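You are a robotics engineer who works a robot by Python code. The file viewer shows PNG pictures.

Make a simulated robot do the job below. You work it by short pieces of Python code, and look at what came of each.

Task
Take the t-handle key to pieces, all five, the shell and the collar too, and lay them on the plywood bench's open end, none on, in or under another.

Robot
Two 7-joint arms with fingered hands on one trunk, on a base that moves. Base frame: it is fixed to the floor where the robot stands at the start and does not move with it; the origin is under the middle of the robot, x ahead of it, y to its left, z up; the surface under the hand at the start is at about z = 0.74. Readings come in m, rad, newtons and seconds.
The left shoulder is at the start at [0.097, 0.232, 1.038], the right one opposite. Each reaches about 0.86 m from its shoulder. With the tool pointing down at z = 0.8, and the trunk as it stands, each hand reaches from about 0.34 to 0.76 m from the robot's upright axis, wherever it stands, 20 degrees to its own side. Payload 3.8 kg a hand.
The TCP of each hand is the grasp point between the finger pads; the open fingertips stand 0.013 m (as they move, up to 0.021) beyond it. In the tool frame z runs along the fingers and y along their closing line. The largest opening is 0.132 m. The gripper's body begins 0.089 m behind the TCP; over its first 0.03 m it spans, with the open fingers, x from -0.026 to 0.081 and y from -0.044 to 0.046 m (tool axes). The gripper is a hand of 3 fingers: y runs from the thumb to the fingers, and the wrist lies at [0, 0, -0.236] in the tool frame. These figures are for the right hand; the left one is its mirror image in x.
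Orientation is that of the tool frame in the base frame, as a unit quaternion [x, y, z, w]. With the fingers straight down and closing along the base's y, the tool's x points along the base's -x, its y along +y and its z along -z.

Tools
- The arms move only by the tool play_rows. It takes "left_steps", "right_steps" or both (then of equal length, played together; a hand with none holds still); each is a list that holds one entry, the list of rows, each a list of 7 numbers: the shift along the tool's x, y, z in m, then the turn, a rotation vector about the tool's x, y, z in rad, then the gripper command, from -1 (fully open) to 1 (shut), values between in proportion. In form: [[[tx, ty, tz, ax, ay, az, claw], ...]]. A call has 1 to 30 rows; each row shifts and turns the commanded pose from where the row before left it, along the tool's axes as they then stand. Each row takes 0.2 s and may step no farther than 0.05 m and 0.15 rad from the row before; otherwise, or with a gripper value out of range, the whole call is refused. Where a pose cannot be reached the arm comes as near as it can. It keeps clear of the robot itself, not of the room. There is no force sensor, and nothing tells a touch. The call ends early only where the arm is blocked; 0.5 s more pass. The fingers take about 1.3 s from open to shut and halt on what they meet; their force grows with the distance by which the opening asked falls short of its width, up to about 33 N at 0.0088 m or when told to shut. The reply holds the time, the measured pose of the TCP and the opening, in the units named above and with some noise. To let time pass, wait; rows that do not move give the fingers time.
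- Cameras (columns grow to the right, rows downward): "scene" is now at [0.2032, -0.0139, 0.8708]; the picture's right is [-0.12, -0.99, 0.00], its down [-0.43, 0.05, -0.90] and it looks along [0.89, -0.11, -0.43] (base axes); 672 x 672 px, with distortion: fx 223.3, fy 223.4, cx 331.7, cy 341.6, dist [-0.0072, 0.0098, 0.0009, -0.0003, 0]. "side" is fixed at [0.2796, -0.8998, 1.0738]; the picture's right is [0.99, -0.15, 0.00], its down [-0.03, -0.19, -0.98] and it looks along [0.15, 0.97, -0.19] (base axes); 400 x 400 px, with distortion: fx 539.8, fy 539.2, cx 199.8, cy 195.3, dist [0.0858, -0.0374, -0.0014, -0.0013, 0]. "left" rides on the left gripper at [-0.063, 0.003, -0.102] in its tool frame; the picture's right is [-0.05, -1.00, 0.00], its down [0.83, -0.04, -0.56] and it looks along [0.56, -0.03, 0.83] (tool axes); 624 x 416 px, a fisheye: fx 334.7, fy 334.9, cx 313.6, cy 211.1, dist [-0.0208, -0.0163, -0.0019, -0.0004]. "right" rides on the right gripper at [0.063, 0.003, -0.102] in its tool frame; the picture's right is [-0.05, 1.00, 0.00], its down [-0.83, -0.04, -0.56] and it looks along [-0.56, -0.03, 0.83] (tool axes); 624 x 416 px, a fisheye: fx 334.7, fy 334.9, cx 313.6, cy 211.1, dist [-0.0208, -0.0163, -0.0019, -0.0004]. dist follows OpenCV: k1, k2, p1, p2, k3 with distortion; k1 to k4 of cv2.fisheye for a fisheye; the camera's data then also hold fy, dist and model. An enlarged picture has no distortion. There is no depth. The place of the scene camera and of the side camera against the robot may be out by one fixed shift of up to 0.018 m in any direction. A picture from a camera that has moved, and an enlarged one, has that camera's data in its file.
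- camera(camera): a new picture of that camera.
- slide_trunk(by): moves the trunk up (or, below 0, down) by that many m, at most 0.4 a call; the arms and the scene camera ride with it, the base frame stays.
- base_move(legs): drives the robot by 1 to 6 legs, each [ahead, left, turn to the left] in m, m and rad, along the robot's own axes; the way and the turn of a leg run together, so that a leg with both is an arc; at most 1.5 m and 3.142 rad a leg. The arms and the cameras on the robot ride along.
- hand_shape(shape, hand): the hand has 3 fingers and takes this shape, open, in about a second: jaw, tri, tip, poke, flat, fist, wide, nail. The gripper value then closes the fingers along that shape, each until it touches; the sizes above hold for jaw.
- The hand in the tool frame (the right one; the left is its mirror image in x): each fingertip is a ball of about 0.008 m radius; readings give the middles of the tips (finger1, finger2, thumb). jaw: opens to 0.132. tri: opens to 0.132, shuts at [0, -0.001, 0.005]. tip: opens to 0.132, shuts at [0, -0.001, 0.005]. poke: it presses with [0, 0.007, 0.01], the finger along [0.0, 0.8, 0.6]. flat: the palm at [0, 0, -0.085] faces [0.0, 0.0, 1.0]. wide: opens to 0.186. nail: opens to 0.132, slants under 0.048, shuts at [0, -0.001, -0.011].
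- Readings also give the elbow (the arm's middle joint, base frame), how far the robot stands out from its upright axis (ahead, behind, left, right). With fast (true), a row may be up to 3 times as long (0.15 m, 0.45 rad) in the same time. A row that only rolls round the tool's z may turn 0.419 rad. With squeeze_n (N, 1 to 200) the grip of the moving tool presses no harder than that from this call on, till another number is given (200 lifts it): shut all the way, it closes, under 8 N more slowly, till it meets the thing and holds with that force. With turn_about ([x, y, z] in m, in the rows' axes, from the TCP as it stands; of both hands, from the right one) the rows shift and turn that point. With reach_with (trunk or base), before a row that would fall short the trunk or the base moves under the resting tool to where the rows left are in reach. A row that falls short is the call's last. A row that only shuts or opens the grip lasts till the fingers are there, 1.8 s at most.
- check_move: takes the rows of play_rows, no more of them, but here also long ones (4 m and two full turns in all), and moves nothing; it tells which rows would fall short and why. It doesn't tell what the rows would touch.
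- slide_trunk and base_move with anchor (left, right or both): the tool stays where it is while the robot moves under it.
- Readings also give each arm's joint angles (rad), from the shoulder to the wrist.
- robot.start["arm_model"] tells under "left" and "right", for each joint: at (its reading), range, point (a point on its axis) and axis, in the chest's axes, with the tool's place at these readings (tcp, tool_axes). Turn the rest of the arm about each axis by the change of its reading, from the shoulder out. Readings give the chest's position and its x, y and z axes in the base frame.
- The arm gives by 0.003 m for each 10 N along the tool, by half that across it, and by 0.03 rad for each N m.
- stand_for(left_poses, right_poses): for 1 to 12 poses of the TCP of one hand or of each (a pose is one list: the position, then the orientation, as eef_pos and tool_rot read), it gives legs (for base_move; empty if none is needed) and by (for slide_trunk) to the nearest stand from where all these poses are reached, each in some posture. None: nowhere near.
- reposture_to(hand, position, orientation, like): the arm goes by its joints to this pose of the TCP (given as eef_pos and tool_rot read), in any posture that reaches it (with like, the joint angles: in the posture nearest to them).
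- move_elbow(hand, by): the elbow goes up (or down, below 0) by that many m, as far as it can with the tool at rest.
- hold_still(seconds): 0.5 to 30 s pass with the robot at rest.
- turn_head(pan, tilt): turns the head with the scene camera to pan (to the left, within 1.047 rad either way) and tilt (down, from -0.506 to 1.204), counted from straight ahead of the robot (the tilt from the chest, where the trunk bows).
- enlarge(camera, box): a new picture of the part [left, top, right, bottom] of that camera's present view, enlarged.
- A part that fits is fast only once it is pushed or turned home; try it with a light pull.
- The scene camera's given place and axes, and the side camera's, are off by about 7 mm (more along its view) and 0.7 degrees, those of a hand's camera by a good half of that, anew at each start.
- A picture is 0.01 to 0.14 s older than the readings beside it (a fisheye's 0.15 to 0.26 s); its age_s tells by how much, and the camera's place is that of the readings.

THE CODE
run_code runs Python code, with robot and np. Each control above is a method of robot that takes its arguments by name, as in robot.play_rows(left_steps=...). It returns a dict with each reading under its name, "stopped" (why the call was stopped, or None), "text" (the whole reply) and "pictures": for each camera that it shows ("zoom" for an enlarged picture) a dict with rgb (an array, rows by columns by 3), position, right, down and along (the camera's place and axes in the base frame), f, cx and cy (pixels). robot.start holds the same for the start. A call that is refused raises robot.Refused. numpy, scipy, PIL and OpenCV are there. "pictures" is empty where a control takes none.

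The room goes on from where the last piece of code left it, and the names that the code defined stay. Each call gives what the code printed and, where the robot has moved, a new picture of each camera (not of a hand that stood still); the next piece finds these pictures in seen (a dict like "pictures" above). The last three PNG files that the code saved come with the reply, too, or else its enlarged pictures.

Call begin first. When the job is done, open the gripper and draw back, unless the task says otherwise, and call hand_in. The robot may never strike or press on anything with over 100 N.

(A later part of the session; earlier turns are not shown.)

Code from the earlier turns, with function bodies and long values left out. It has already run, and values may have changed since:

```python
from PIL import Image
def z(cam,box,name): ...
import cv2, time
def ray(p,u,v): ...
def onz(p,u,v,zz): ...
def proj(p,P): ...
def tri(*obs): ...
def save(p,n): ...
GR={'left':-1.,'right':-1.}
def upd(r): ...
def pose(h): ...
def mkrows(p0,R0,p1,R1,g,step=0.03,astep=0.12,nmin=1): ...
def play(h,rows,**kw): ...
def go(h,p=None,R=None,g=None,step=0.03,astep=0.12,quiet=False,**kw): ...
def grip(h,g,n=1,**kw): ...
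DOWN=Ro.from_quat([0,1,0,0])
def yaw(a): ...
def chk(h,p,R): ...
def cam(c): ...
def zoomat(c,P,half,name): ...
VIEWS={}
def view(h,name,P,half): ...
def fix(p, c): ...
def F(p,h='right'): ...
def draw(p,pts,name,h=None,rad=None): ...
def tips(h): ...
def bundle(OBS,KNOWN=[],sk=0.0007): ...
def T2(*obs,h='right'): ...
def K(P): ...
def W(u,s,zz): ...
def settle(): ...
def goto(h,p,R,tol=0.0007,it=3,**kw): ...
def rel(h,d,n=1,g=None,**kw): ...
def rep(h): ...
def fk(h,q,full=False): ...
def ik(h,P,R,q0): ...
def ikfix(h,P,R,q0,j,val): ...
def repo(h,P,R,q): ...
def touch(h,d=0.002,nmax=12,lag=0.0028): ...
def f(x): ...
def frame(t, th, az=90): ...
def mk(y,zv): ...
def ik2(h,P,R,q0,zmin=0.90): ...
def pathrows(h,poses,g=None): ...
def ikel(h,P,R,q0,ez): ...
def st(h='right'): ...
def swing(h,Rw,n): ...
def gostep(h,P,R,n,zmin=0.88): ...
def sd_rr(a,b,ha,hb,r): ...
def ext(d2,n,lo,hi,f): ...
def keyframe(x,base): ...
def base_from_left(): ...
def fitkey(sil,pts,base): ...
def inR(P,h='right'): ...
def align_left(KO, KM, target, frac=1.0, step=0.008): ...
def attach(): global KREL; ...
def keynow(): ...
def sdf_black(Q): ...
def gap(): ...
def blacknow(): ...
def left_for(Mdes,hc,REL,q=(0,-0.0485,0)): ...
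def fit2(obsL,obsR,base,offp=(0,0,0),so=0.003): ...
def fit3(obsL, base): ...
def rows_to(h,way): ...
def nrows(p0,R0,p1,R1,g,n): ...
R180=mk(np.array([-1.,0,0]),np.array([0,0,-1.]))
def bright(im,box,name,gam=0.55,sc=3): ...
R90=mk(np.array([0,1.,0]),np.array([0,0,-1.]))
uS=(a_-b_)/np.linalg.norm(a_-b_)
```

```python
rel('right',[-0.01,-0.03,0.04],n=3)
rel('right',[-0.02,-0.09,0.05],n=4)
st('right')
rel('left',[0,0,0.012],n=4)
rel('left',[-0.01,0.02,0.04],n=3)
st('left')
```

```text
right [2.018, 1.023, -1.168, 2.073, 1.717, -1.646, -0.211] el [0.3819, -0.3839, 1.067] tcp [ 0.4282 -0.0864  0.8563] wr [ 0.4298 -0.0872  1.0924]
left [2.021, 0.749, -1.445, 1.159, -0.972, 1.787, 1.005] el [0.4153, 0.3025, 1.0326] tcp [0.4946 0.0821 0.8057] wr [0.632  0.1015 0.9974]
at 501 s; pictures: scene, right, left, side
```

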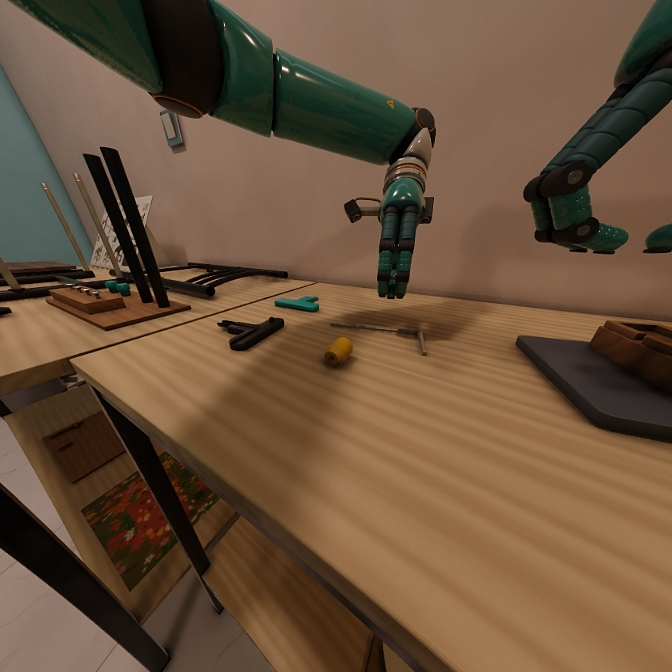

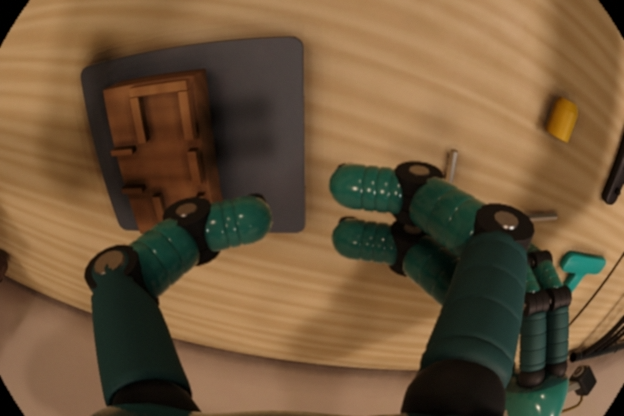

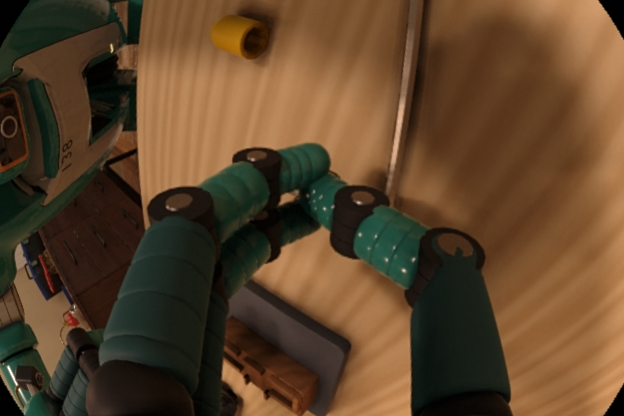

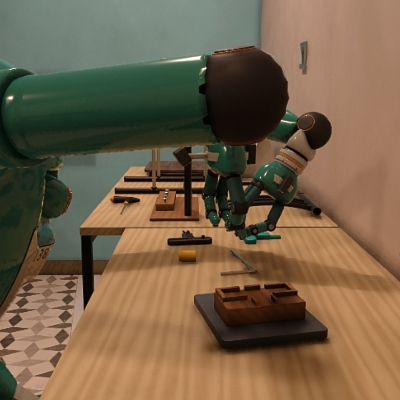

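```python
import os,glob
print(os.getcwd()); print(sorted(glob.glob('*.png')))
print(list(VIEWS.keys()))
zoomat('scene',np.array([0.41,0.27,0.75]),45,'a')
zoomat('side',np.array([0.41,0.27,0.75]),33,'b')
Image.fromarray(robot.start['pictures']['scene']['rgb']).save('c.png') if 'pictures' in robot.start else print(robot.start.keys())
```

```text
/workdir/runs/start0
['B.png', 'B2.png', 'C.png', 'D.png', 'D2.png', 'G1.png', 'G2.png', 'G3.png', 'G4.png', 'H1.png', 'H2.png', 'J1.png', 'K1.png', 'K2.png', 'K3.png', 'K4.png', 'K5.png', 'L1.png', 'L2.png', 'L3.png', 'M1.png', 'M2.png', 'M3.png', 'N1.png', 'N2.png', 'N3.png', 'N4.png', 'N5.png', 'R3.png', 'V1.png', 'V2.png', 'V3.png', 'V4.png', 'a.png', 'b.png', 'c.png', 'shapes.png', 'tips.png']
['A', 'B', 'B2', 'C', 'D', 'D2', 'L1', 'L2', 'L3', 'R3', 'M1', 'M2', 'M3', 'N1', 'N2', 'N3', 'N4', 'N5', 'G1', 'G2', 'G3', 'G4', 'H1', 'H2', 'J1', 'K1', 'K2', 'K3', 'K4', 'K5', 'V1', 'V2', 'V3', 'V4']
at 501 s; pictures: a.png, b.png, c.png
```

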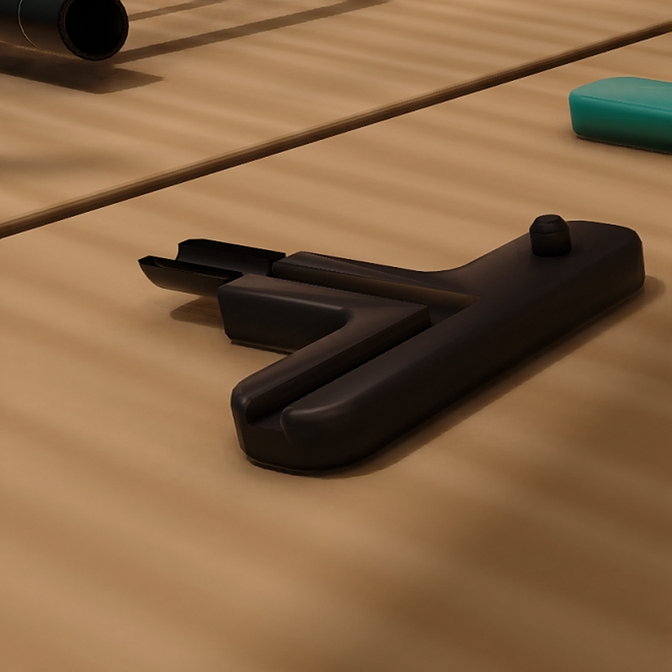

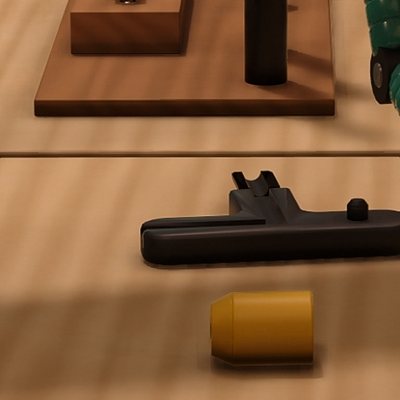

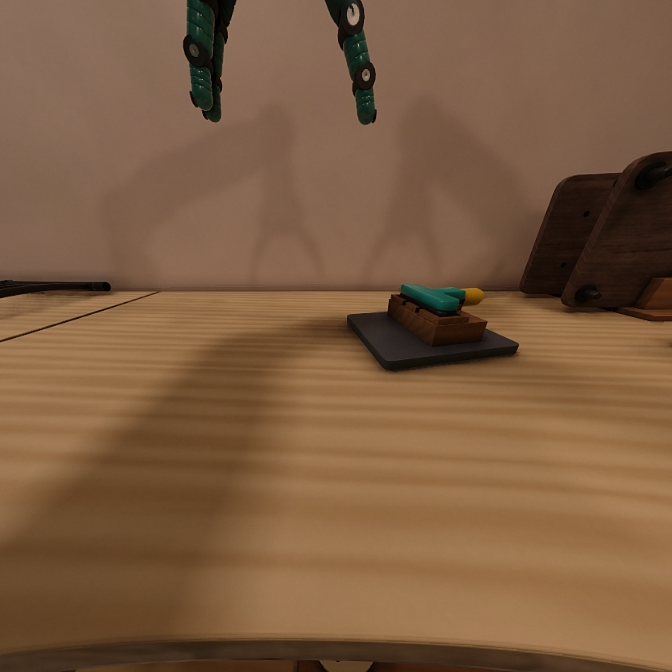

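View /workdir/runs/start0/B.png

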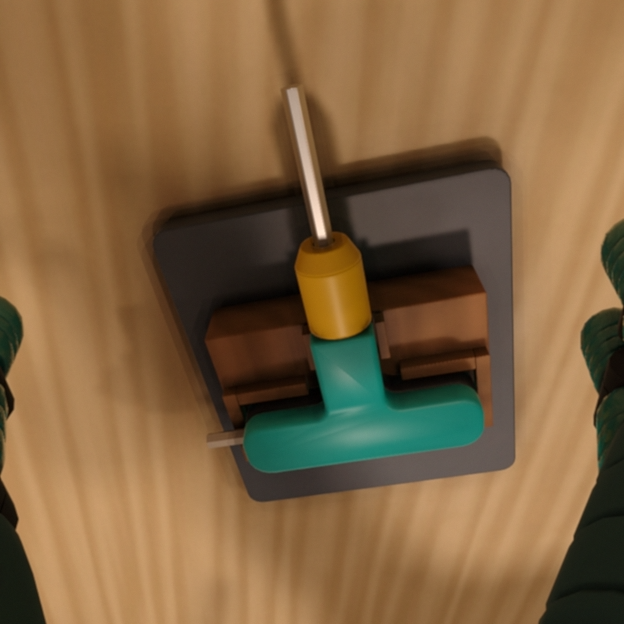

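View /workdir/runs/start0/B2.png

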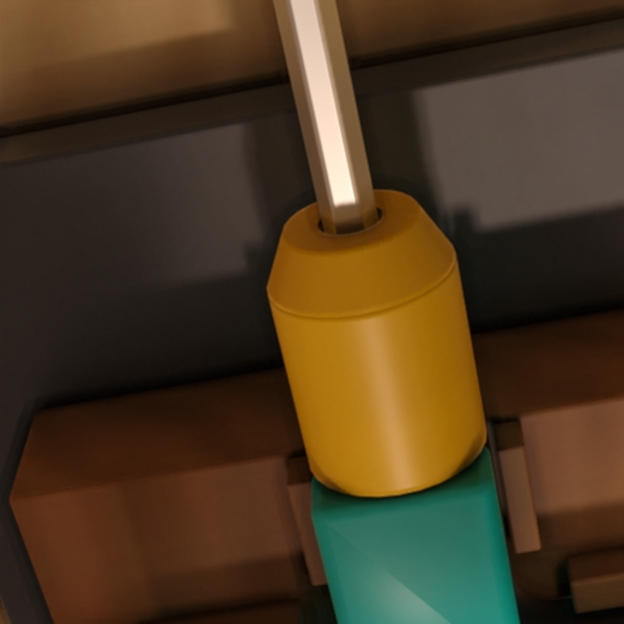

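View /workdir/runs/start0/C.png

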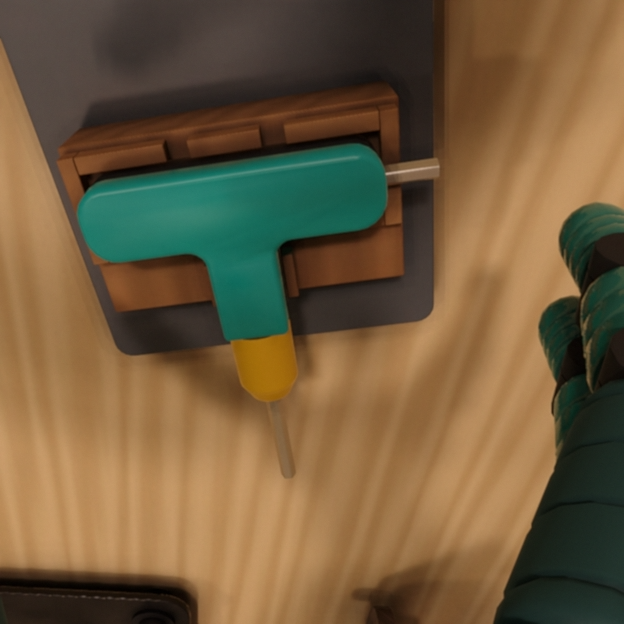

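View /workdir/runs/start0/D.png

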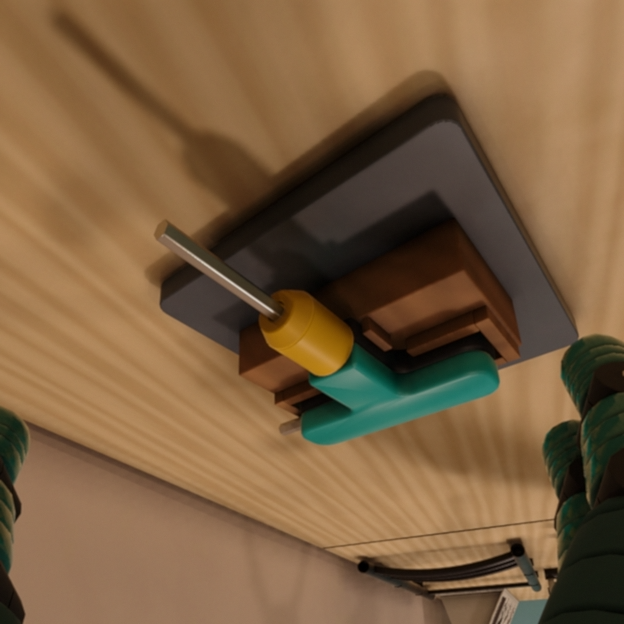

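View /workdir/runs/start0/D2.png

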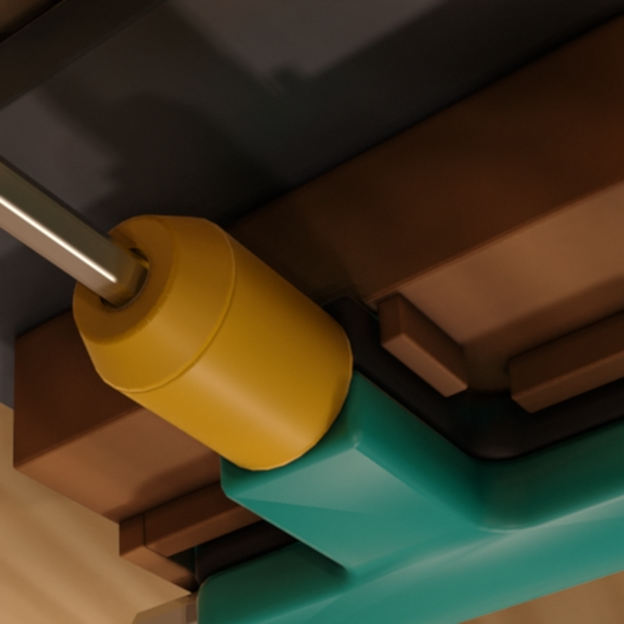

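```python
def sheet(names,out,gamma=0.6,w=520):
    ims=[]
    for n in names:
        im=np.array(Image.open(n+'.png').convert('RGB').resize((w,w))).astype(float)/255
        im=(im**gamma*255).astype(np.uint8).copy()
        cv2.putText(im,n,(8,28),cv2.FONT_HERSHEY_SIMPLEX,1,(255,255,0),2)
        ims.append(im)
    while len(ims)%3: ims.append(np.zeros_like(ims[0]))
    rows=[np.hstack(ims[i:i+3]) for i in range(0,len(ims),3)]
    Image.fromarray(np.vstack(rows)).save(out+'.png')
import cv2
sheet(['G1','G2','G3','G4','H1','H2'],'a')
sheet(['J1','K1','K2','K3','K4','K5'],'b')
sheet(['V1','V2','V3','V4','N4','N5'],'c')
```

```text
at 501 s; pictures: a.png, b.png, c.png
```

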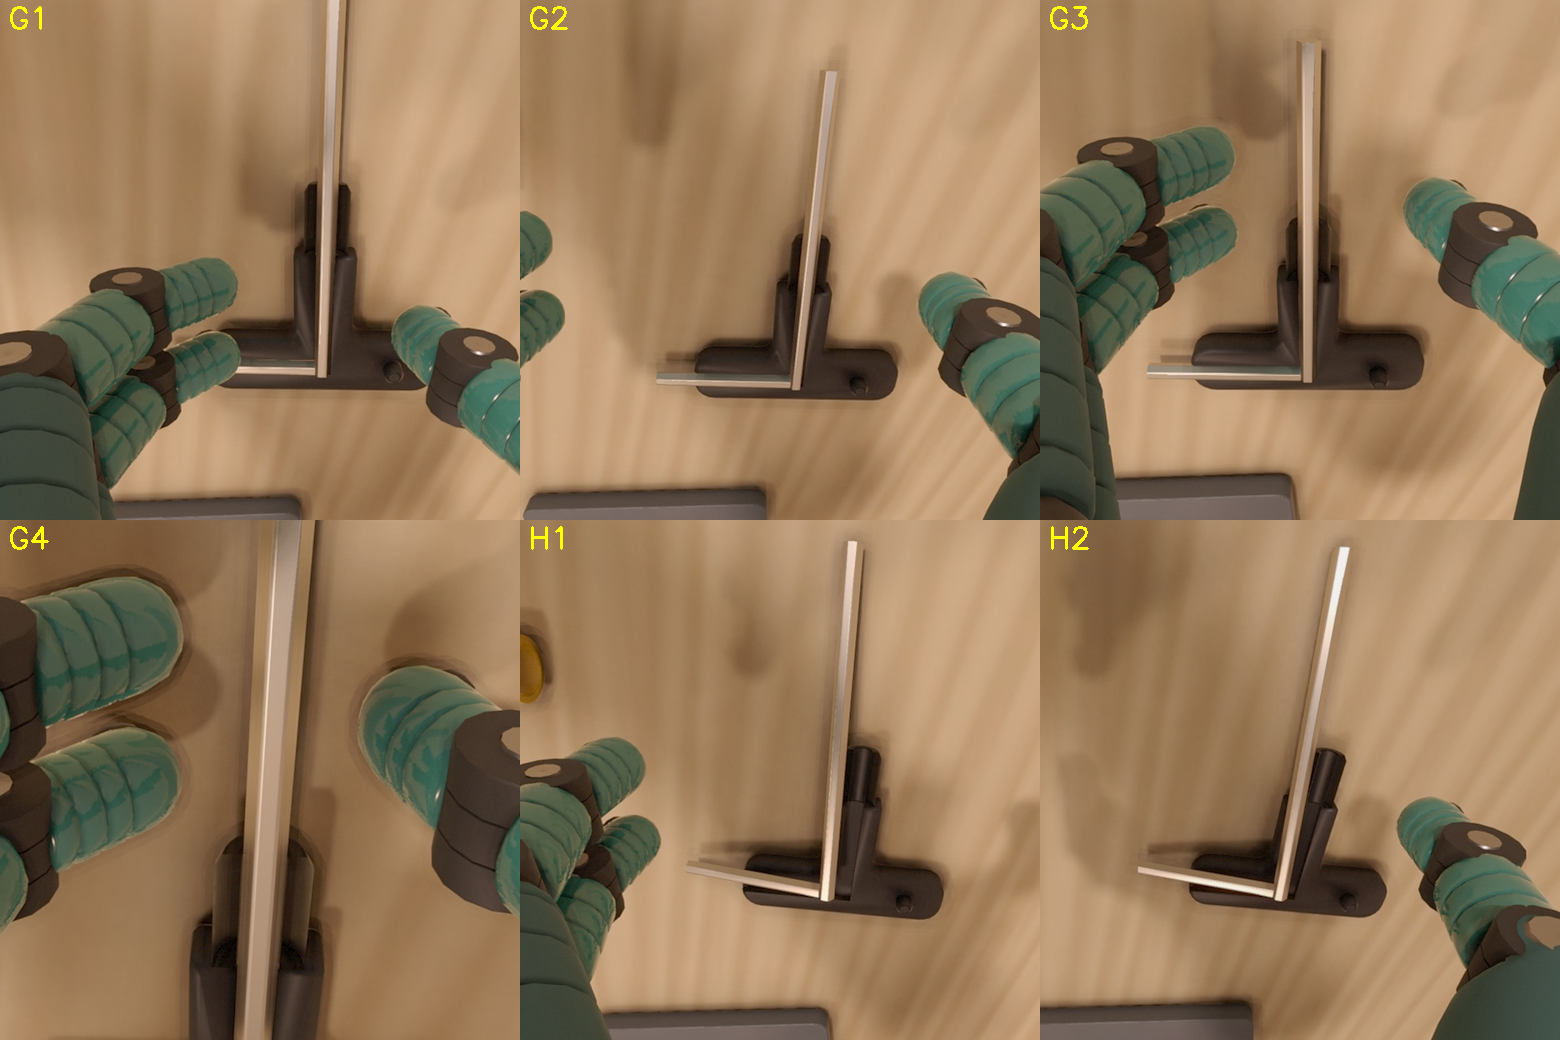

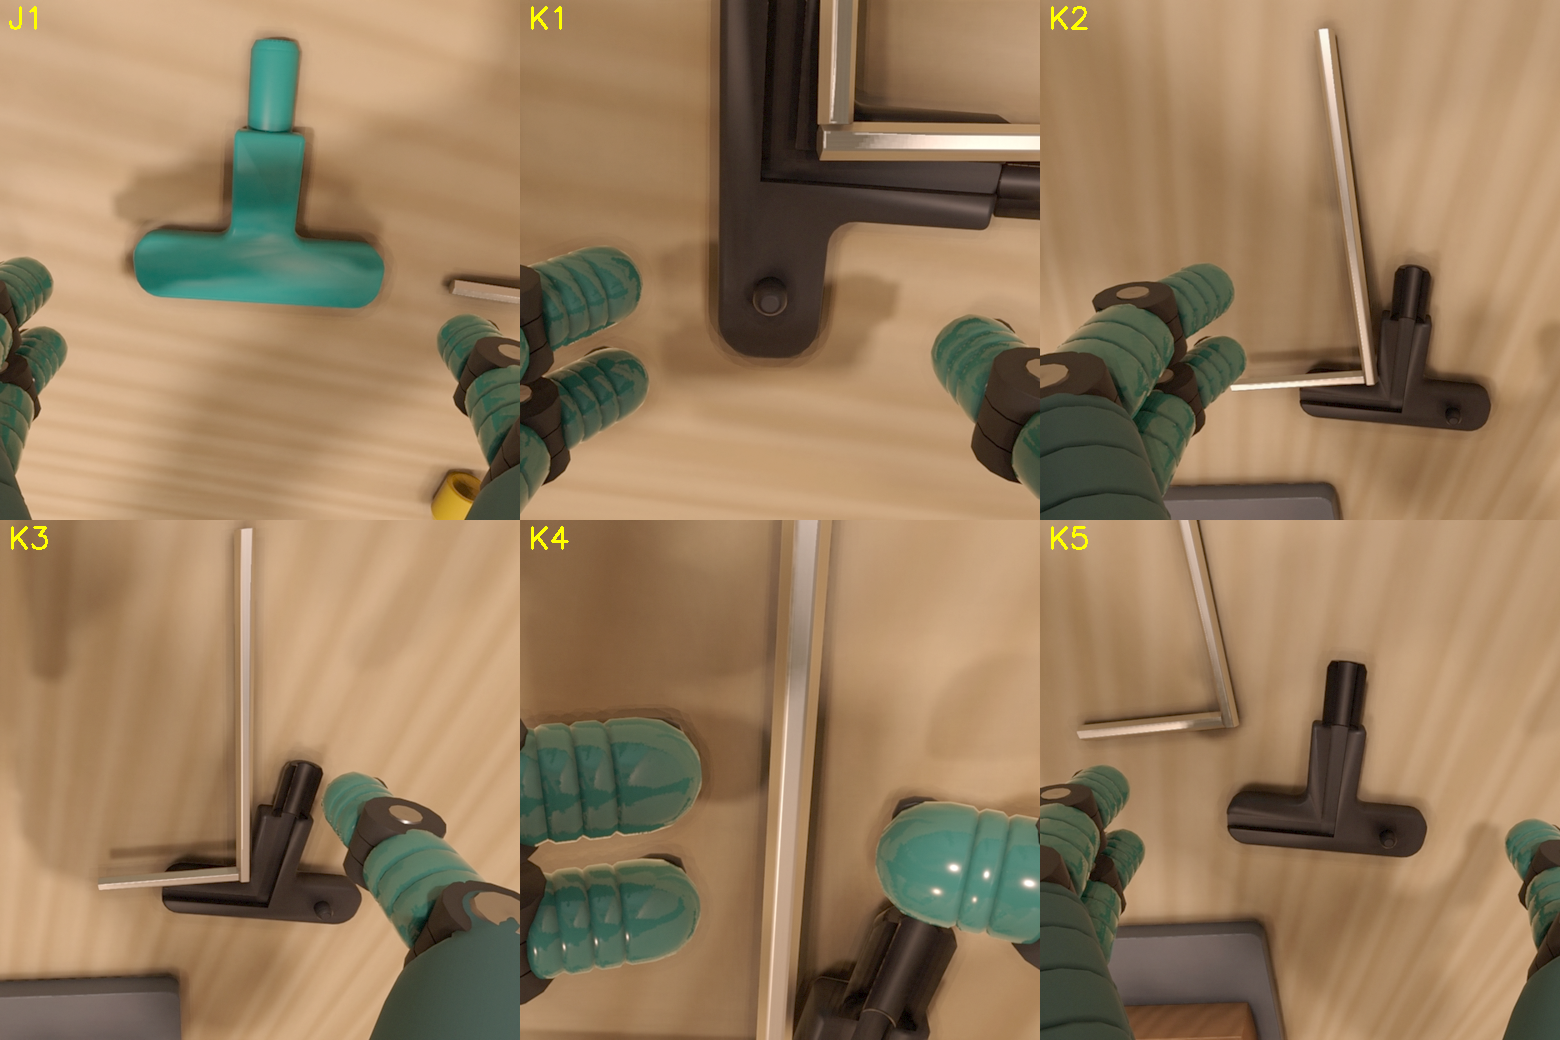

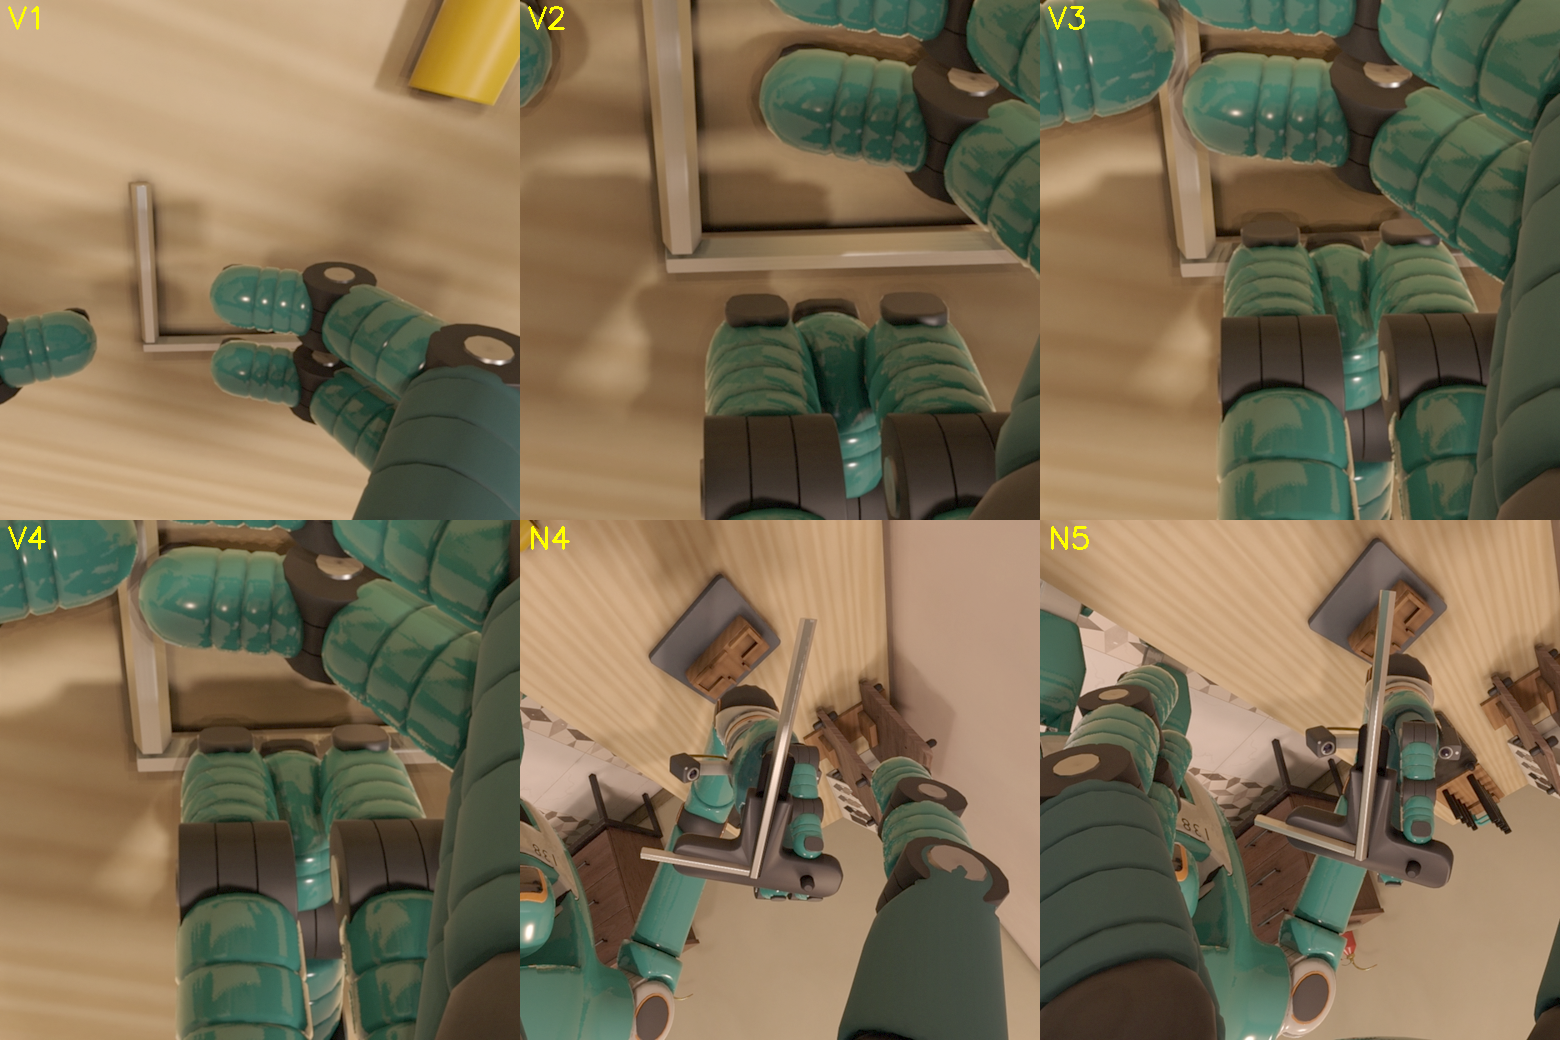

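```python
upd(robot.hand_shape(shape='jaw',hand='right')); GR['right']=-1
p,R=pose('right')
go('right',[0.44,-0.17,0.87],R)
zz=view('right','W1',np.array([0.46,-0.18,0.775]),115)
st('right')
zoomat('side',np.array([0.46,-0.18,0.775]),70,'b')
zoomat('scene',np.array([0.46,-0.18,0.775]),70,'c')
```

```text
right at [ 0.4419 -0.1718  0.8706] err [ 0.0019 -0.0018  0.0006] aerr 0.002 w 0.1319
right [1.943, 1.274, -1.1, 2.108, 1.759, -1.663, -0.424] el [0.3376, -0.4511, 1.0715] tcp [ 0.4419 -0.1715  0.8706] wr [ 0.4434 -0.1715  1.1047]
at 504 s; pictures: scene, right, side, W1.png, b.png, c.png
```

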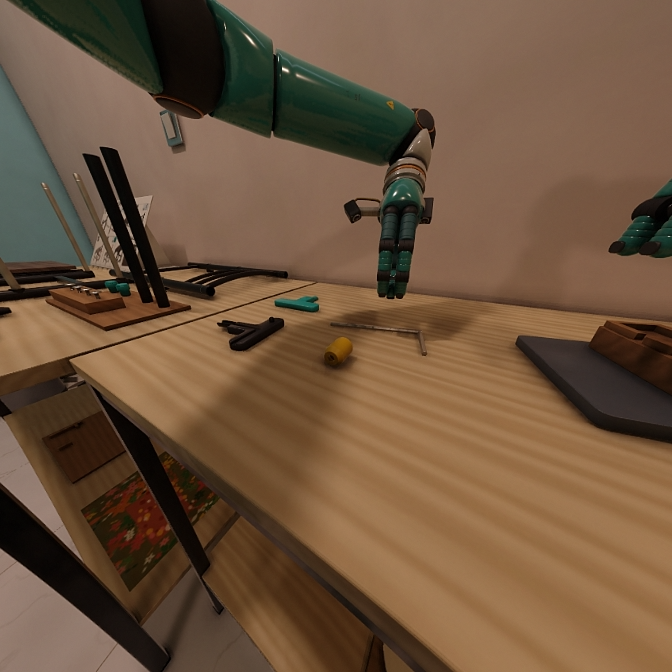

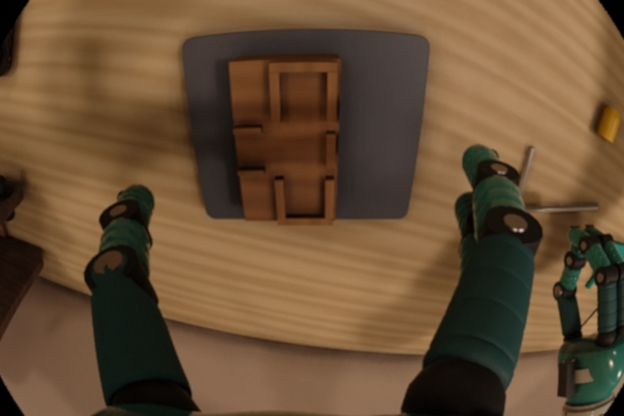

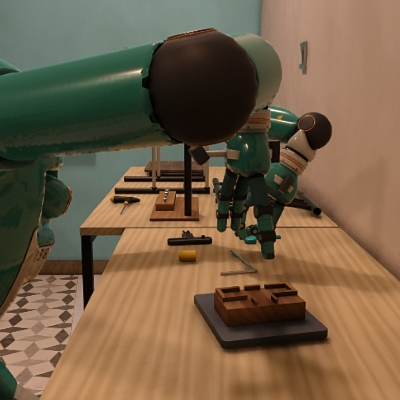

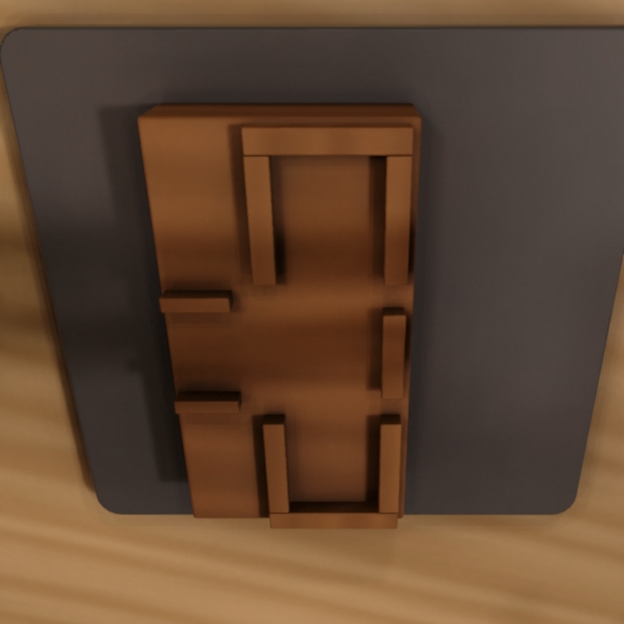

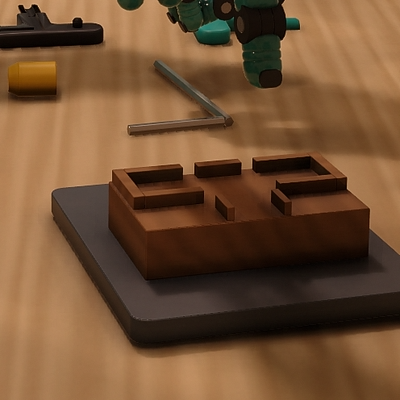

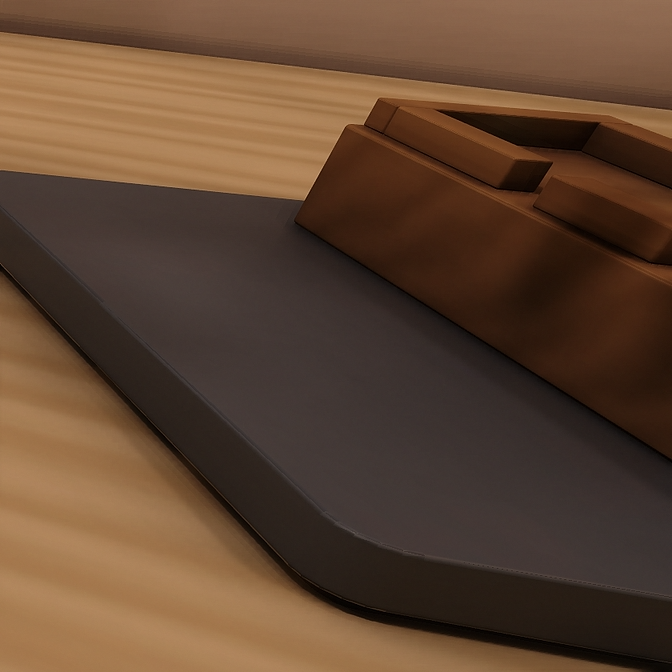

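```python
r=upd(robot.turn_head(pan=-0.9,tilt=0.5)); Image.fromarray(r['pictures']['scene']['rgb']).save('a.png')
r=upd(robot.turn_head(pan=0.0,tilt=1.15)); Image.fromarray(r['pictures']['scene']['rgb']).save('b.png')
r=upd(robot.turn_head(pan=1.0,tilt=0.8)); Image.fromarray(r['pictures']['scene']['rgb']).save('c.png')
r=upd(robot.turn_head(pan=0.2,tilt=0.45))
```

```text
Traceback (most recent call last):
  File "code114", line 2, in <module>
    r=upd(robot.turn_head(pan=-0.9,tilt=0.5)); Image.fromarray(r['pictures']['scene']['rgb']).save('a.png')
                                                               ~~~~~~~~~~~~~^^^^^^^^^
KeyError: 'scene'
at 506 s; pictures: scene, side
```

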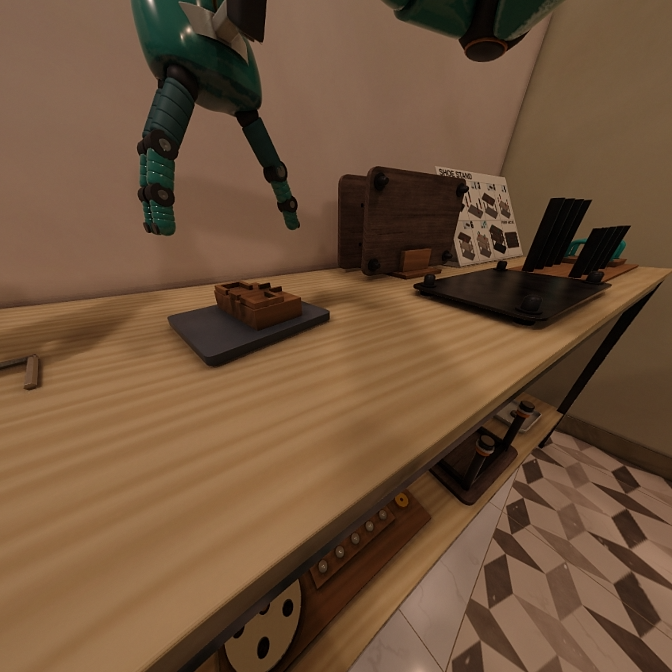

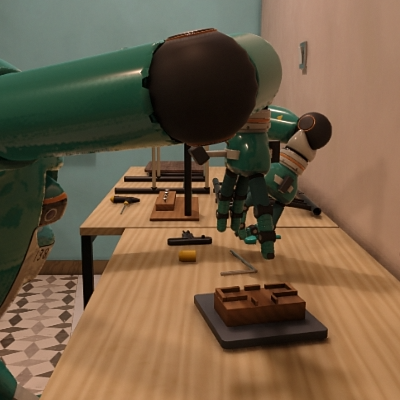

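```python
r=upd(robot.turn_head(pan=0.0,tilt=1.15)); Image.fromarray(cam('scene')['rgb']).save('b.png')
r=upd(robot.turn_head(pan=1.0,tilt=0.8)); Image.fromarray(cam('scene')['rgb']).save('c.png')
r=upd(robot.turn_head(pan=0.2,tilt=0.45))
```

```text
at 510 s; pictures: scene, side, b.png, c.png
```

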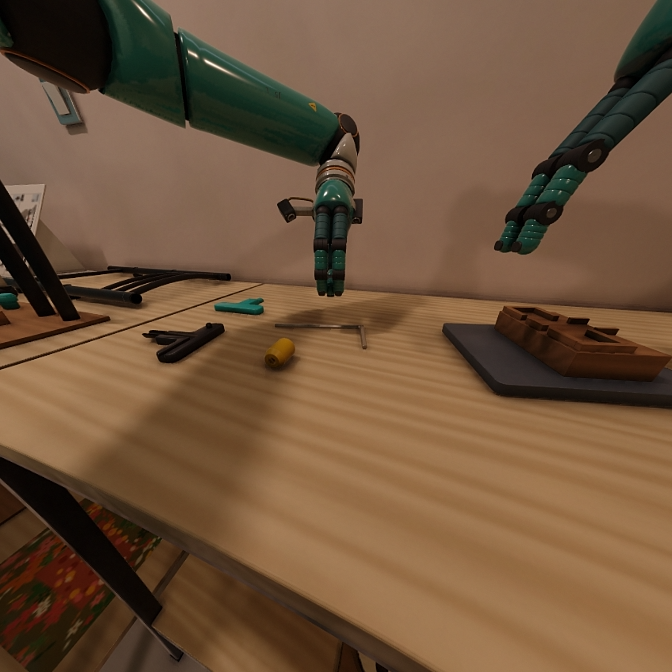

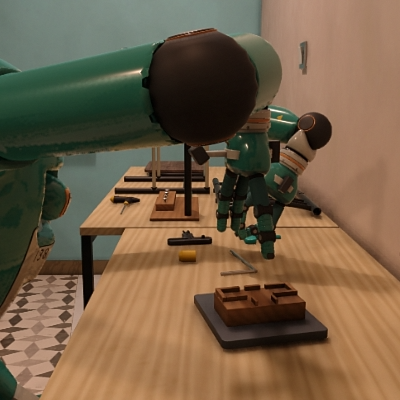

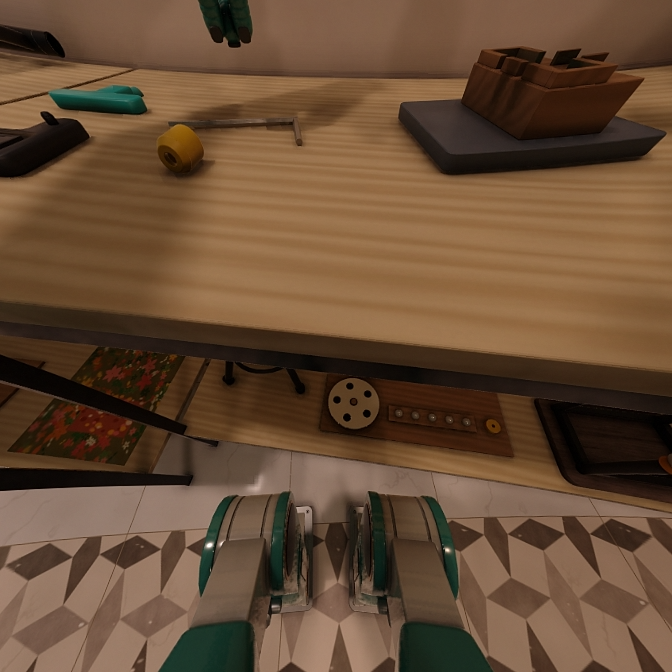

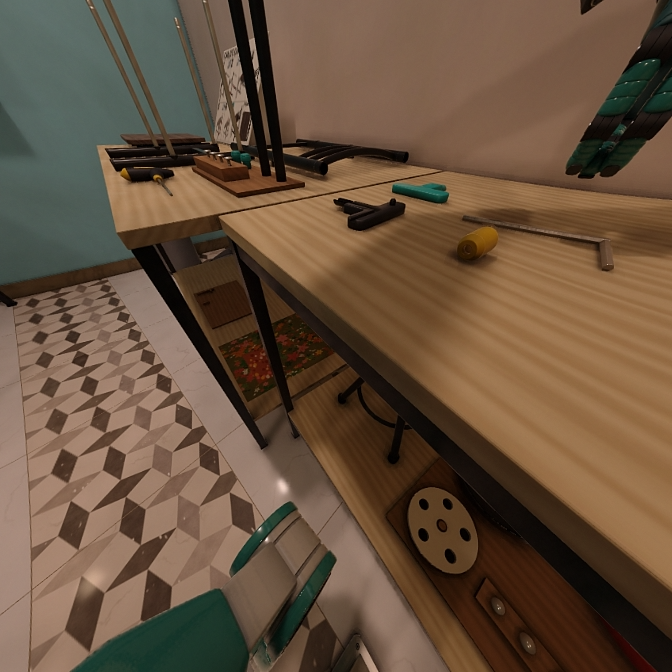

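```python
for k in ['K1','K5','J1','G3']:
    p,R=VIEWS[k]['pose']; print(k,p,R.as_matrix().round(2).tolist())
print(pose('left')[1].as_matrix().round(2))
print(DOWN.as_matrix().round(2), R90.as_matrix().round(2), R180.as_matrix().round(2))
```

```text
K1 [0.5583 0.0231 0.7842] [[1.0, -0.04, 0.01], [-0.04, -1.0, -0.0], [0.01, -0.0, -1.0]]
K5 [0.5555 0.0194 0.8103] [[-0.01, -1.0, -0.0], [-1.0, 0.01, 0.0], [-0.0, 0.0, -1.0]]
J1 [0.5277 0.2508 0.8   ] [[-1.0, -0.0, -0.01], [-0.0, 1.0, 0.01], [0.01, 0.01, -1.0]]
G3 [0.5268 0.1153 0.7861] [[-0.01, -1.0, 0.0], [-1.0, 0.01, -0.0], [0.0, -0.0, -1.0]]
[[ 0.13 -0.8  -0.58]
 [-0.99 -0.11 -0.08]
 [ 0.    0.59 -0.81]]
[[-1.  0.  0.]
 [ 0.  1.  0.]
 [ 0.  0. -1.]] [[-1.  0.  0.]
 [ 0.  1.  0.]
 [ 0.  0. -1.]] [[ 0. -1.  0.]
 [-1.  0. -0.]
 [ 0.  0. -1.]]
at 510 s; pictures: none, as the robot has not moved
```

```python
go('left',[0.48,0.14,0.85],R180)
grip('left',-1)
go('left',[0.445,0.235,0.81],R180)
st('left')
zz=view('left','W2',np.array([0.42,0.26,0.755]),110)
```

```text
left at [0.4832 0.1392 0.8508] err [ 0.0032 -0.0008  0.0008] aerr 0.0102 w 0.0001
left width 0.132 tips [[-0.0112, 0.0732, 0.0059], [0.0114, 0.0734, 0.0063], [-0.0005, -0.0753, 0.0047]]
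left at [0.4442 0.2364 0.8092] err [-0.0008  0.0014 -0.0008] aerr 0.0035 w 0.132
left [2.0, 1.47, -1.468, 2.154, -1.468, 1.375, 1.124] el [0.2889, 0.4882, 1.1006] tcp [0.4442 0.2364 0.8092] wr [0.4421 0.2368 1.0454]
at 514 s; pictures: scene, left, side, W2.png
```

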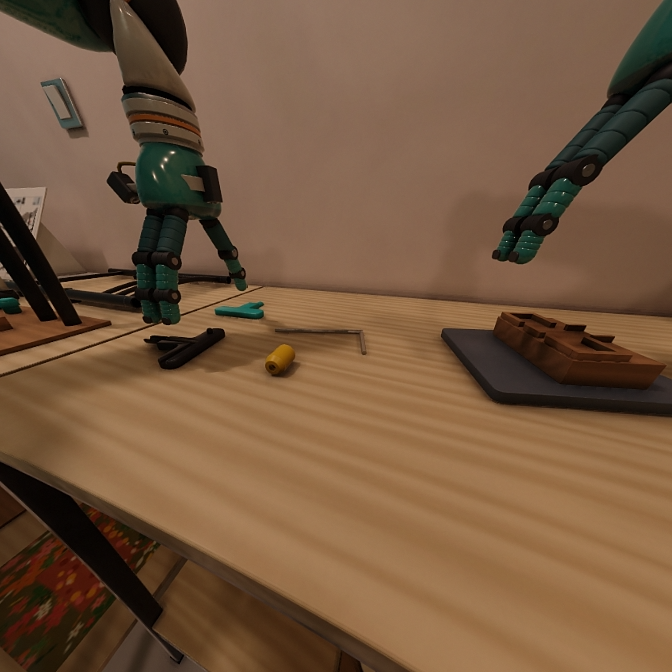

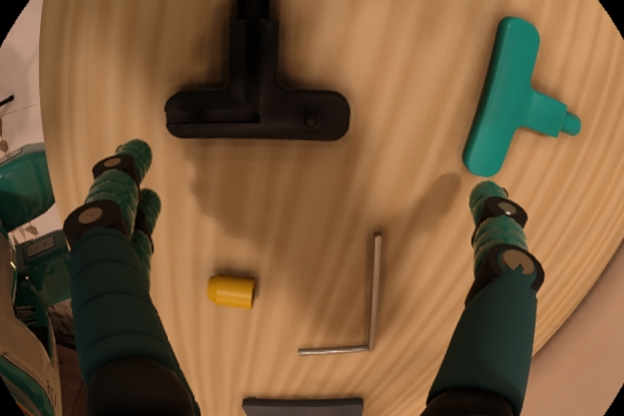

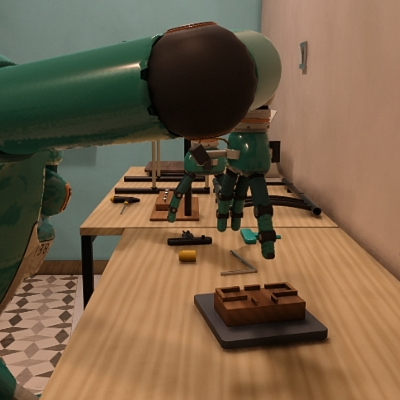

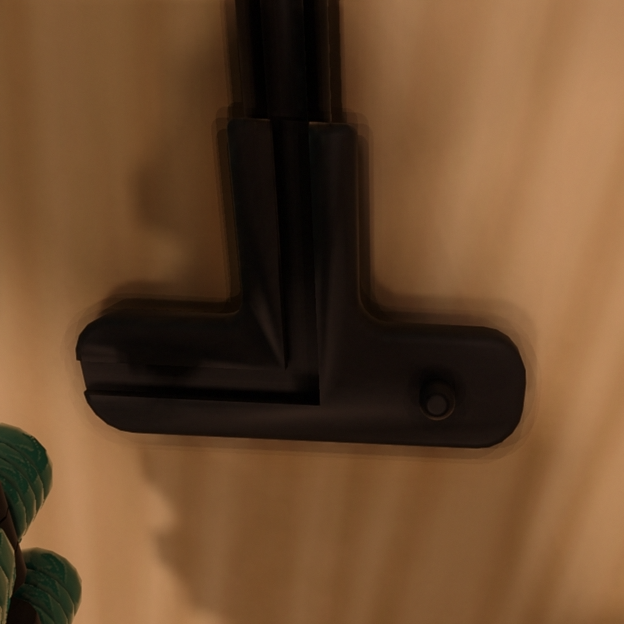

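```python
def stack(c,box,n,out,gain=1.0,gamma=0.6):
    acc=0
    for i in range(n):
        acc=acc+robot.enlarge(camera=c,box=box)['pictures']['zoom']['rgb'].astype(float)
    im=np.clip(acc/n/255*gain,0,1)**gamma
    Image.fromarray((im*255).astype(np.uint8)).save(out+'.png')
stack('left',[275,85,345,155],4,'a',gain=3.0,gamma=0.7)
p=cam('scene'); u,v=proj(p,np.array([0.445,0.245,0.757]))[0]; print(u,v)
stack('scene',[int(u-25),int(v-25),int(u+25),int(v+25)],4,'b',gain=2.5,gamma=0.7)
stack('scene',[250,330,310,390],4,'c',gain=1.5,gamma=0.8)
```

```text
209.2149850736318 334.37802384738524
at 514 s; pictures: a.png, b.png, c.png
```

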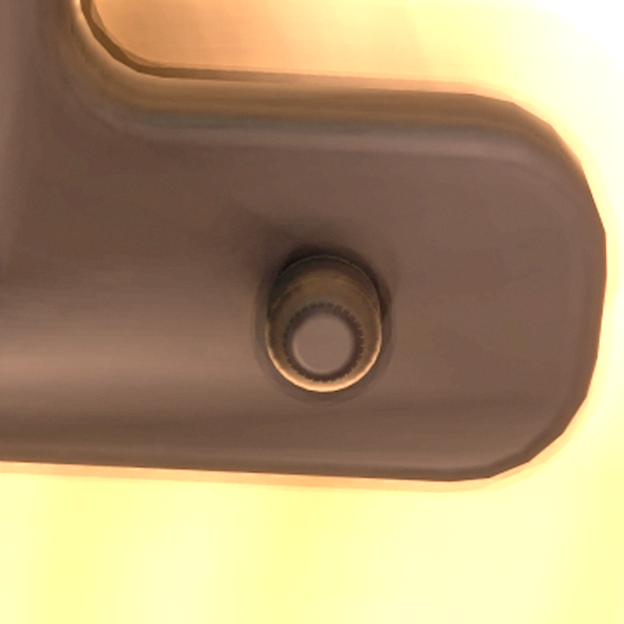

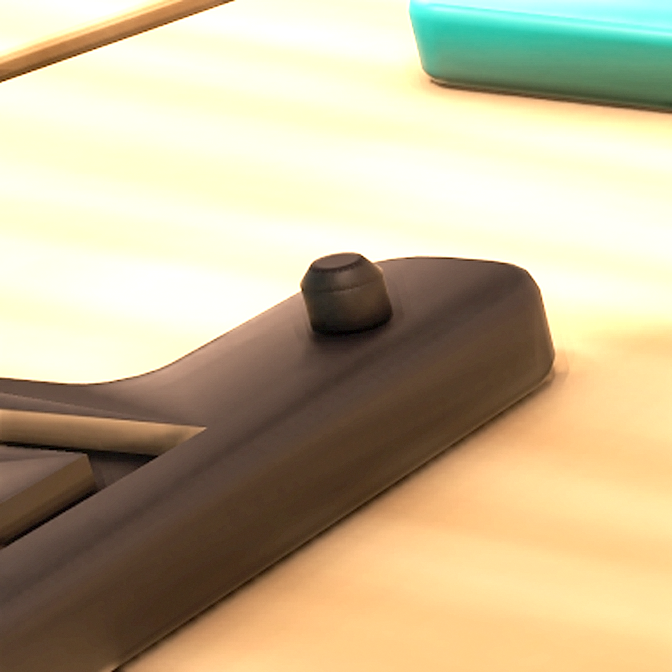

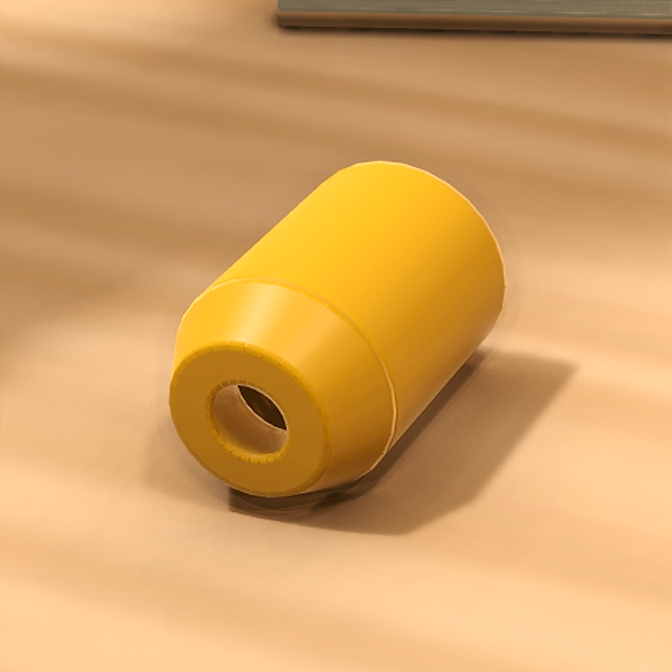

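```python
go('left',[0.43,0.24,0.93],R180)
p,R=pose('right'); go('right',[0.43,-0.2,0.93],R)
st('left'); st('right')
a=cam('scene')
upd(robot.hold_still(seconds=3))
b=cam('scene')
z('scene',[120,250,400,420],'a')
zoomat('left',np.array([0.47,0.17,0.745]),170,'b')
z('side',[140,210,340,360],'c')
```

```text
left at [0.4295 0.2378 0.9295] err [-0.0005 -0.0022 -0.0005] aerr 0.0028 w 0.132
right at [ 0.4275 -0.2016  0.9299] err [-0.0025 -0.0016 -0.0001] aerr 0.0028 w 0.1319
left [2.187, 1.532, -1.3, 2.126, -1.215, 1.634, 1.107] el [0.2735, 0.4921, 1.1346] tcp [0.4295 0.2379 0.9291] wr [0.4278 0.2382 1.1657]
right [1.993, 1.379, -1.019, 2.117, 1.888, -1.747, -0.476] el [0.3102, -0.4682, 1.1039] tcp [ 0.4275 -0.2016  0.9299] wr [ 0.4271 -0.2011  1.1663]
at 520 s; pictures: scene, right, left, side, a.png, b.png, c.png
```

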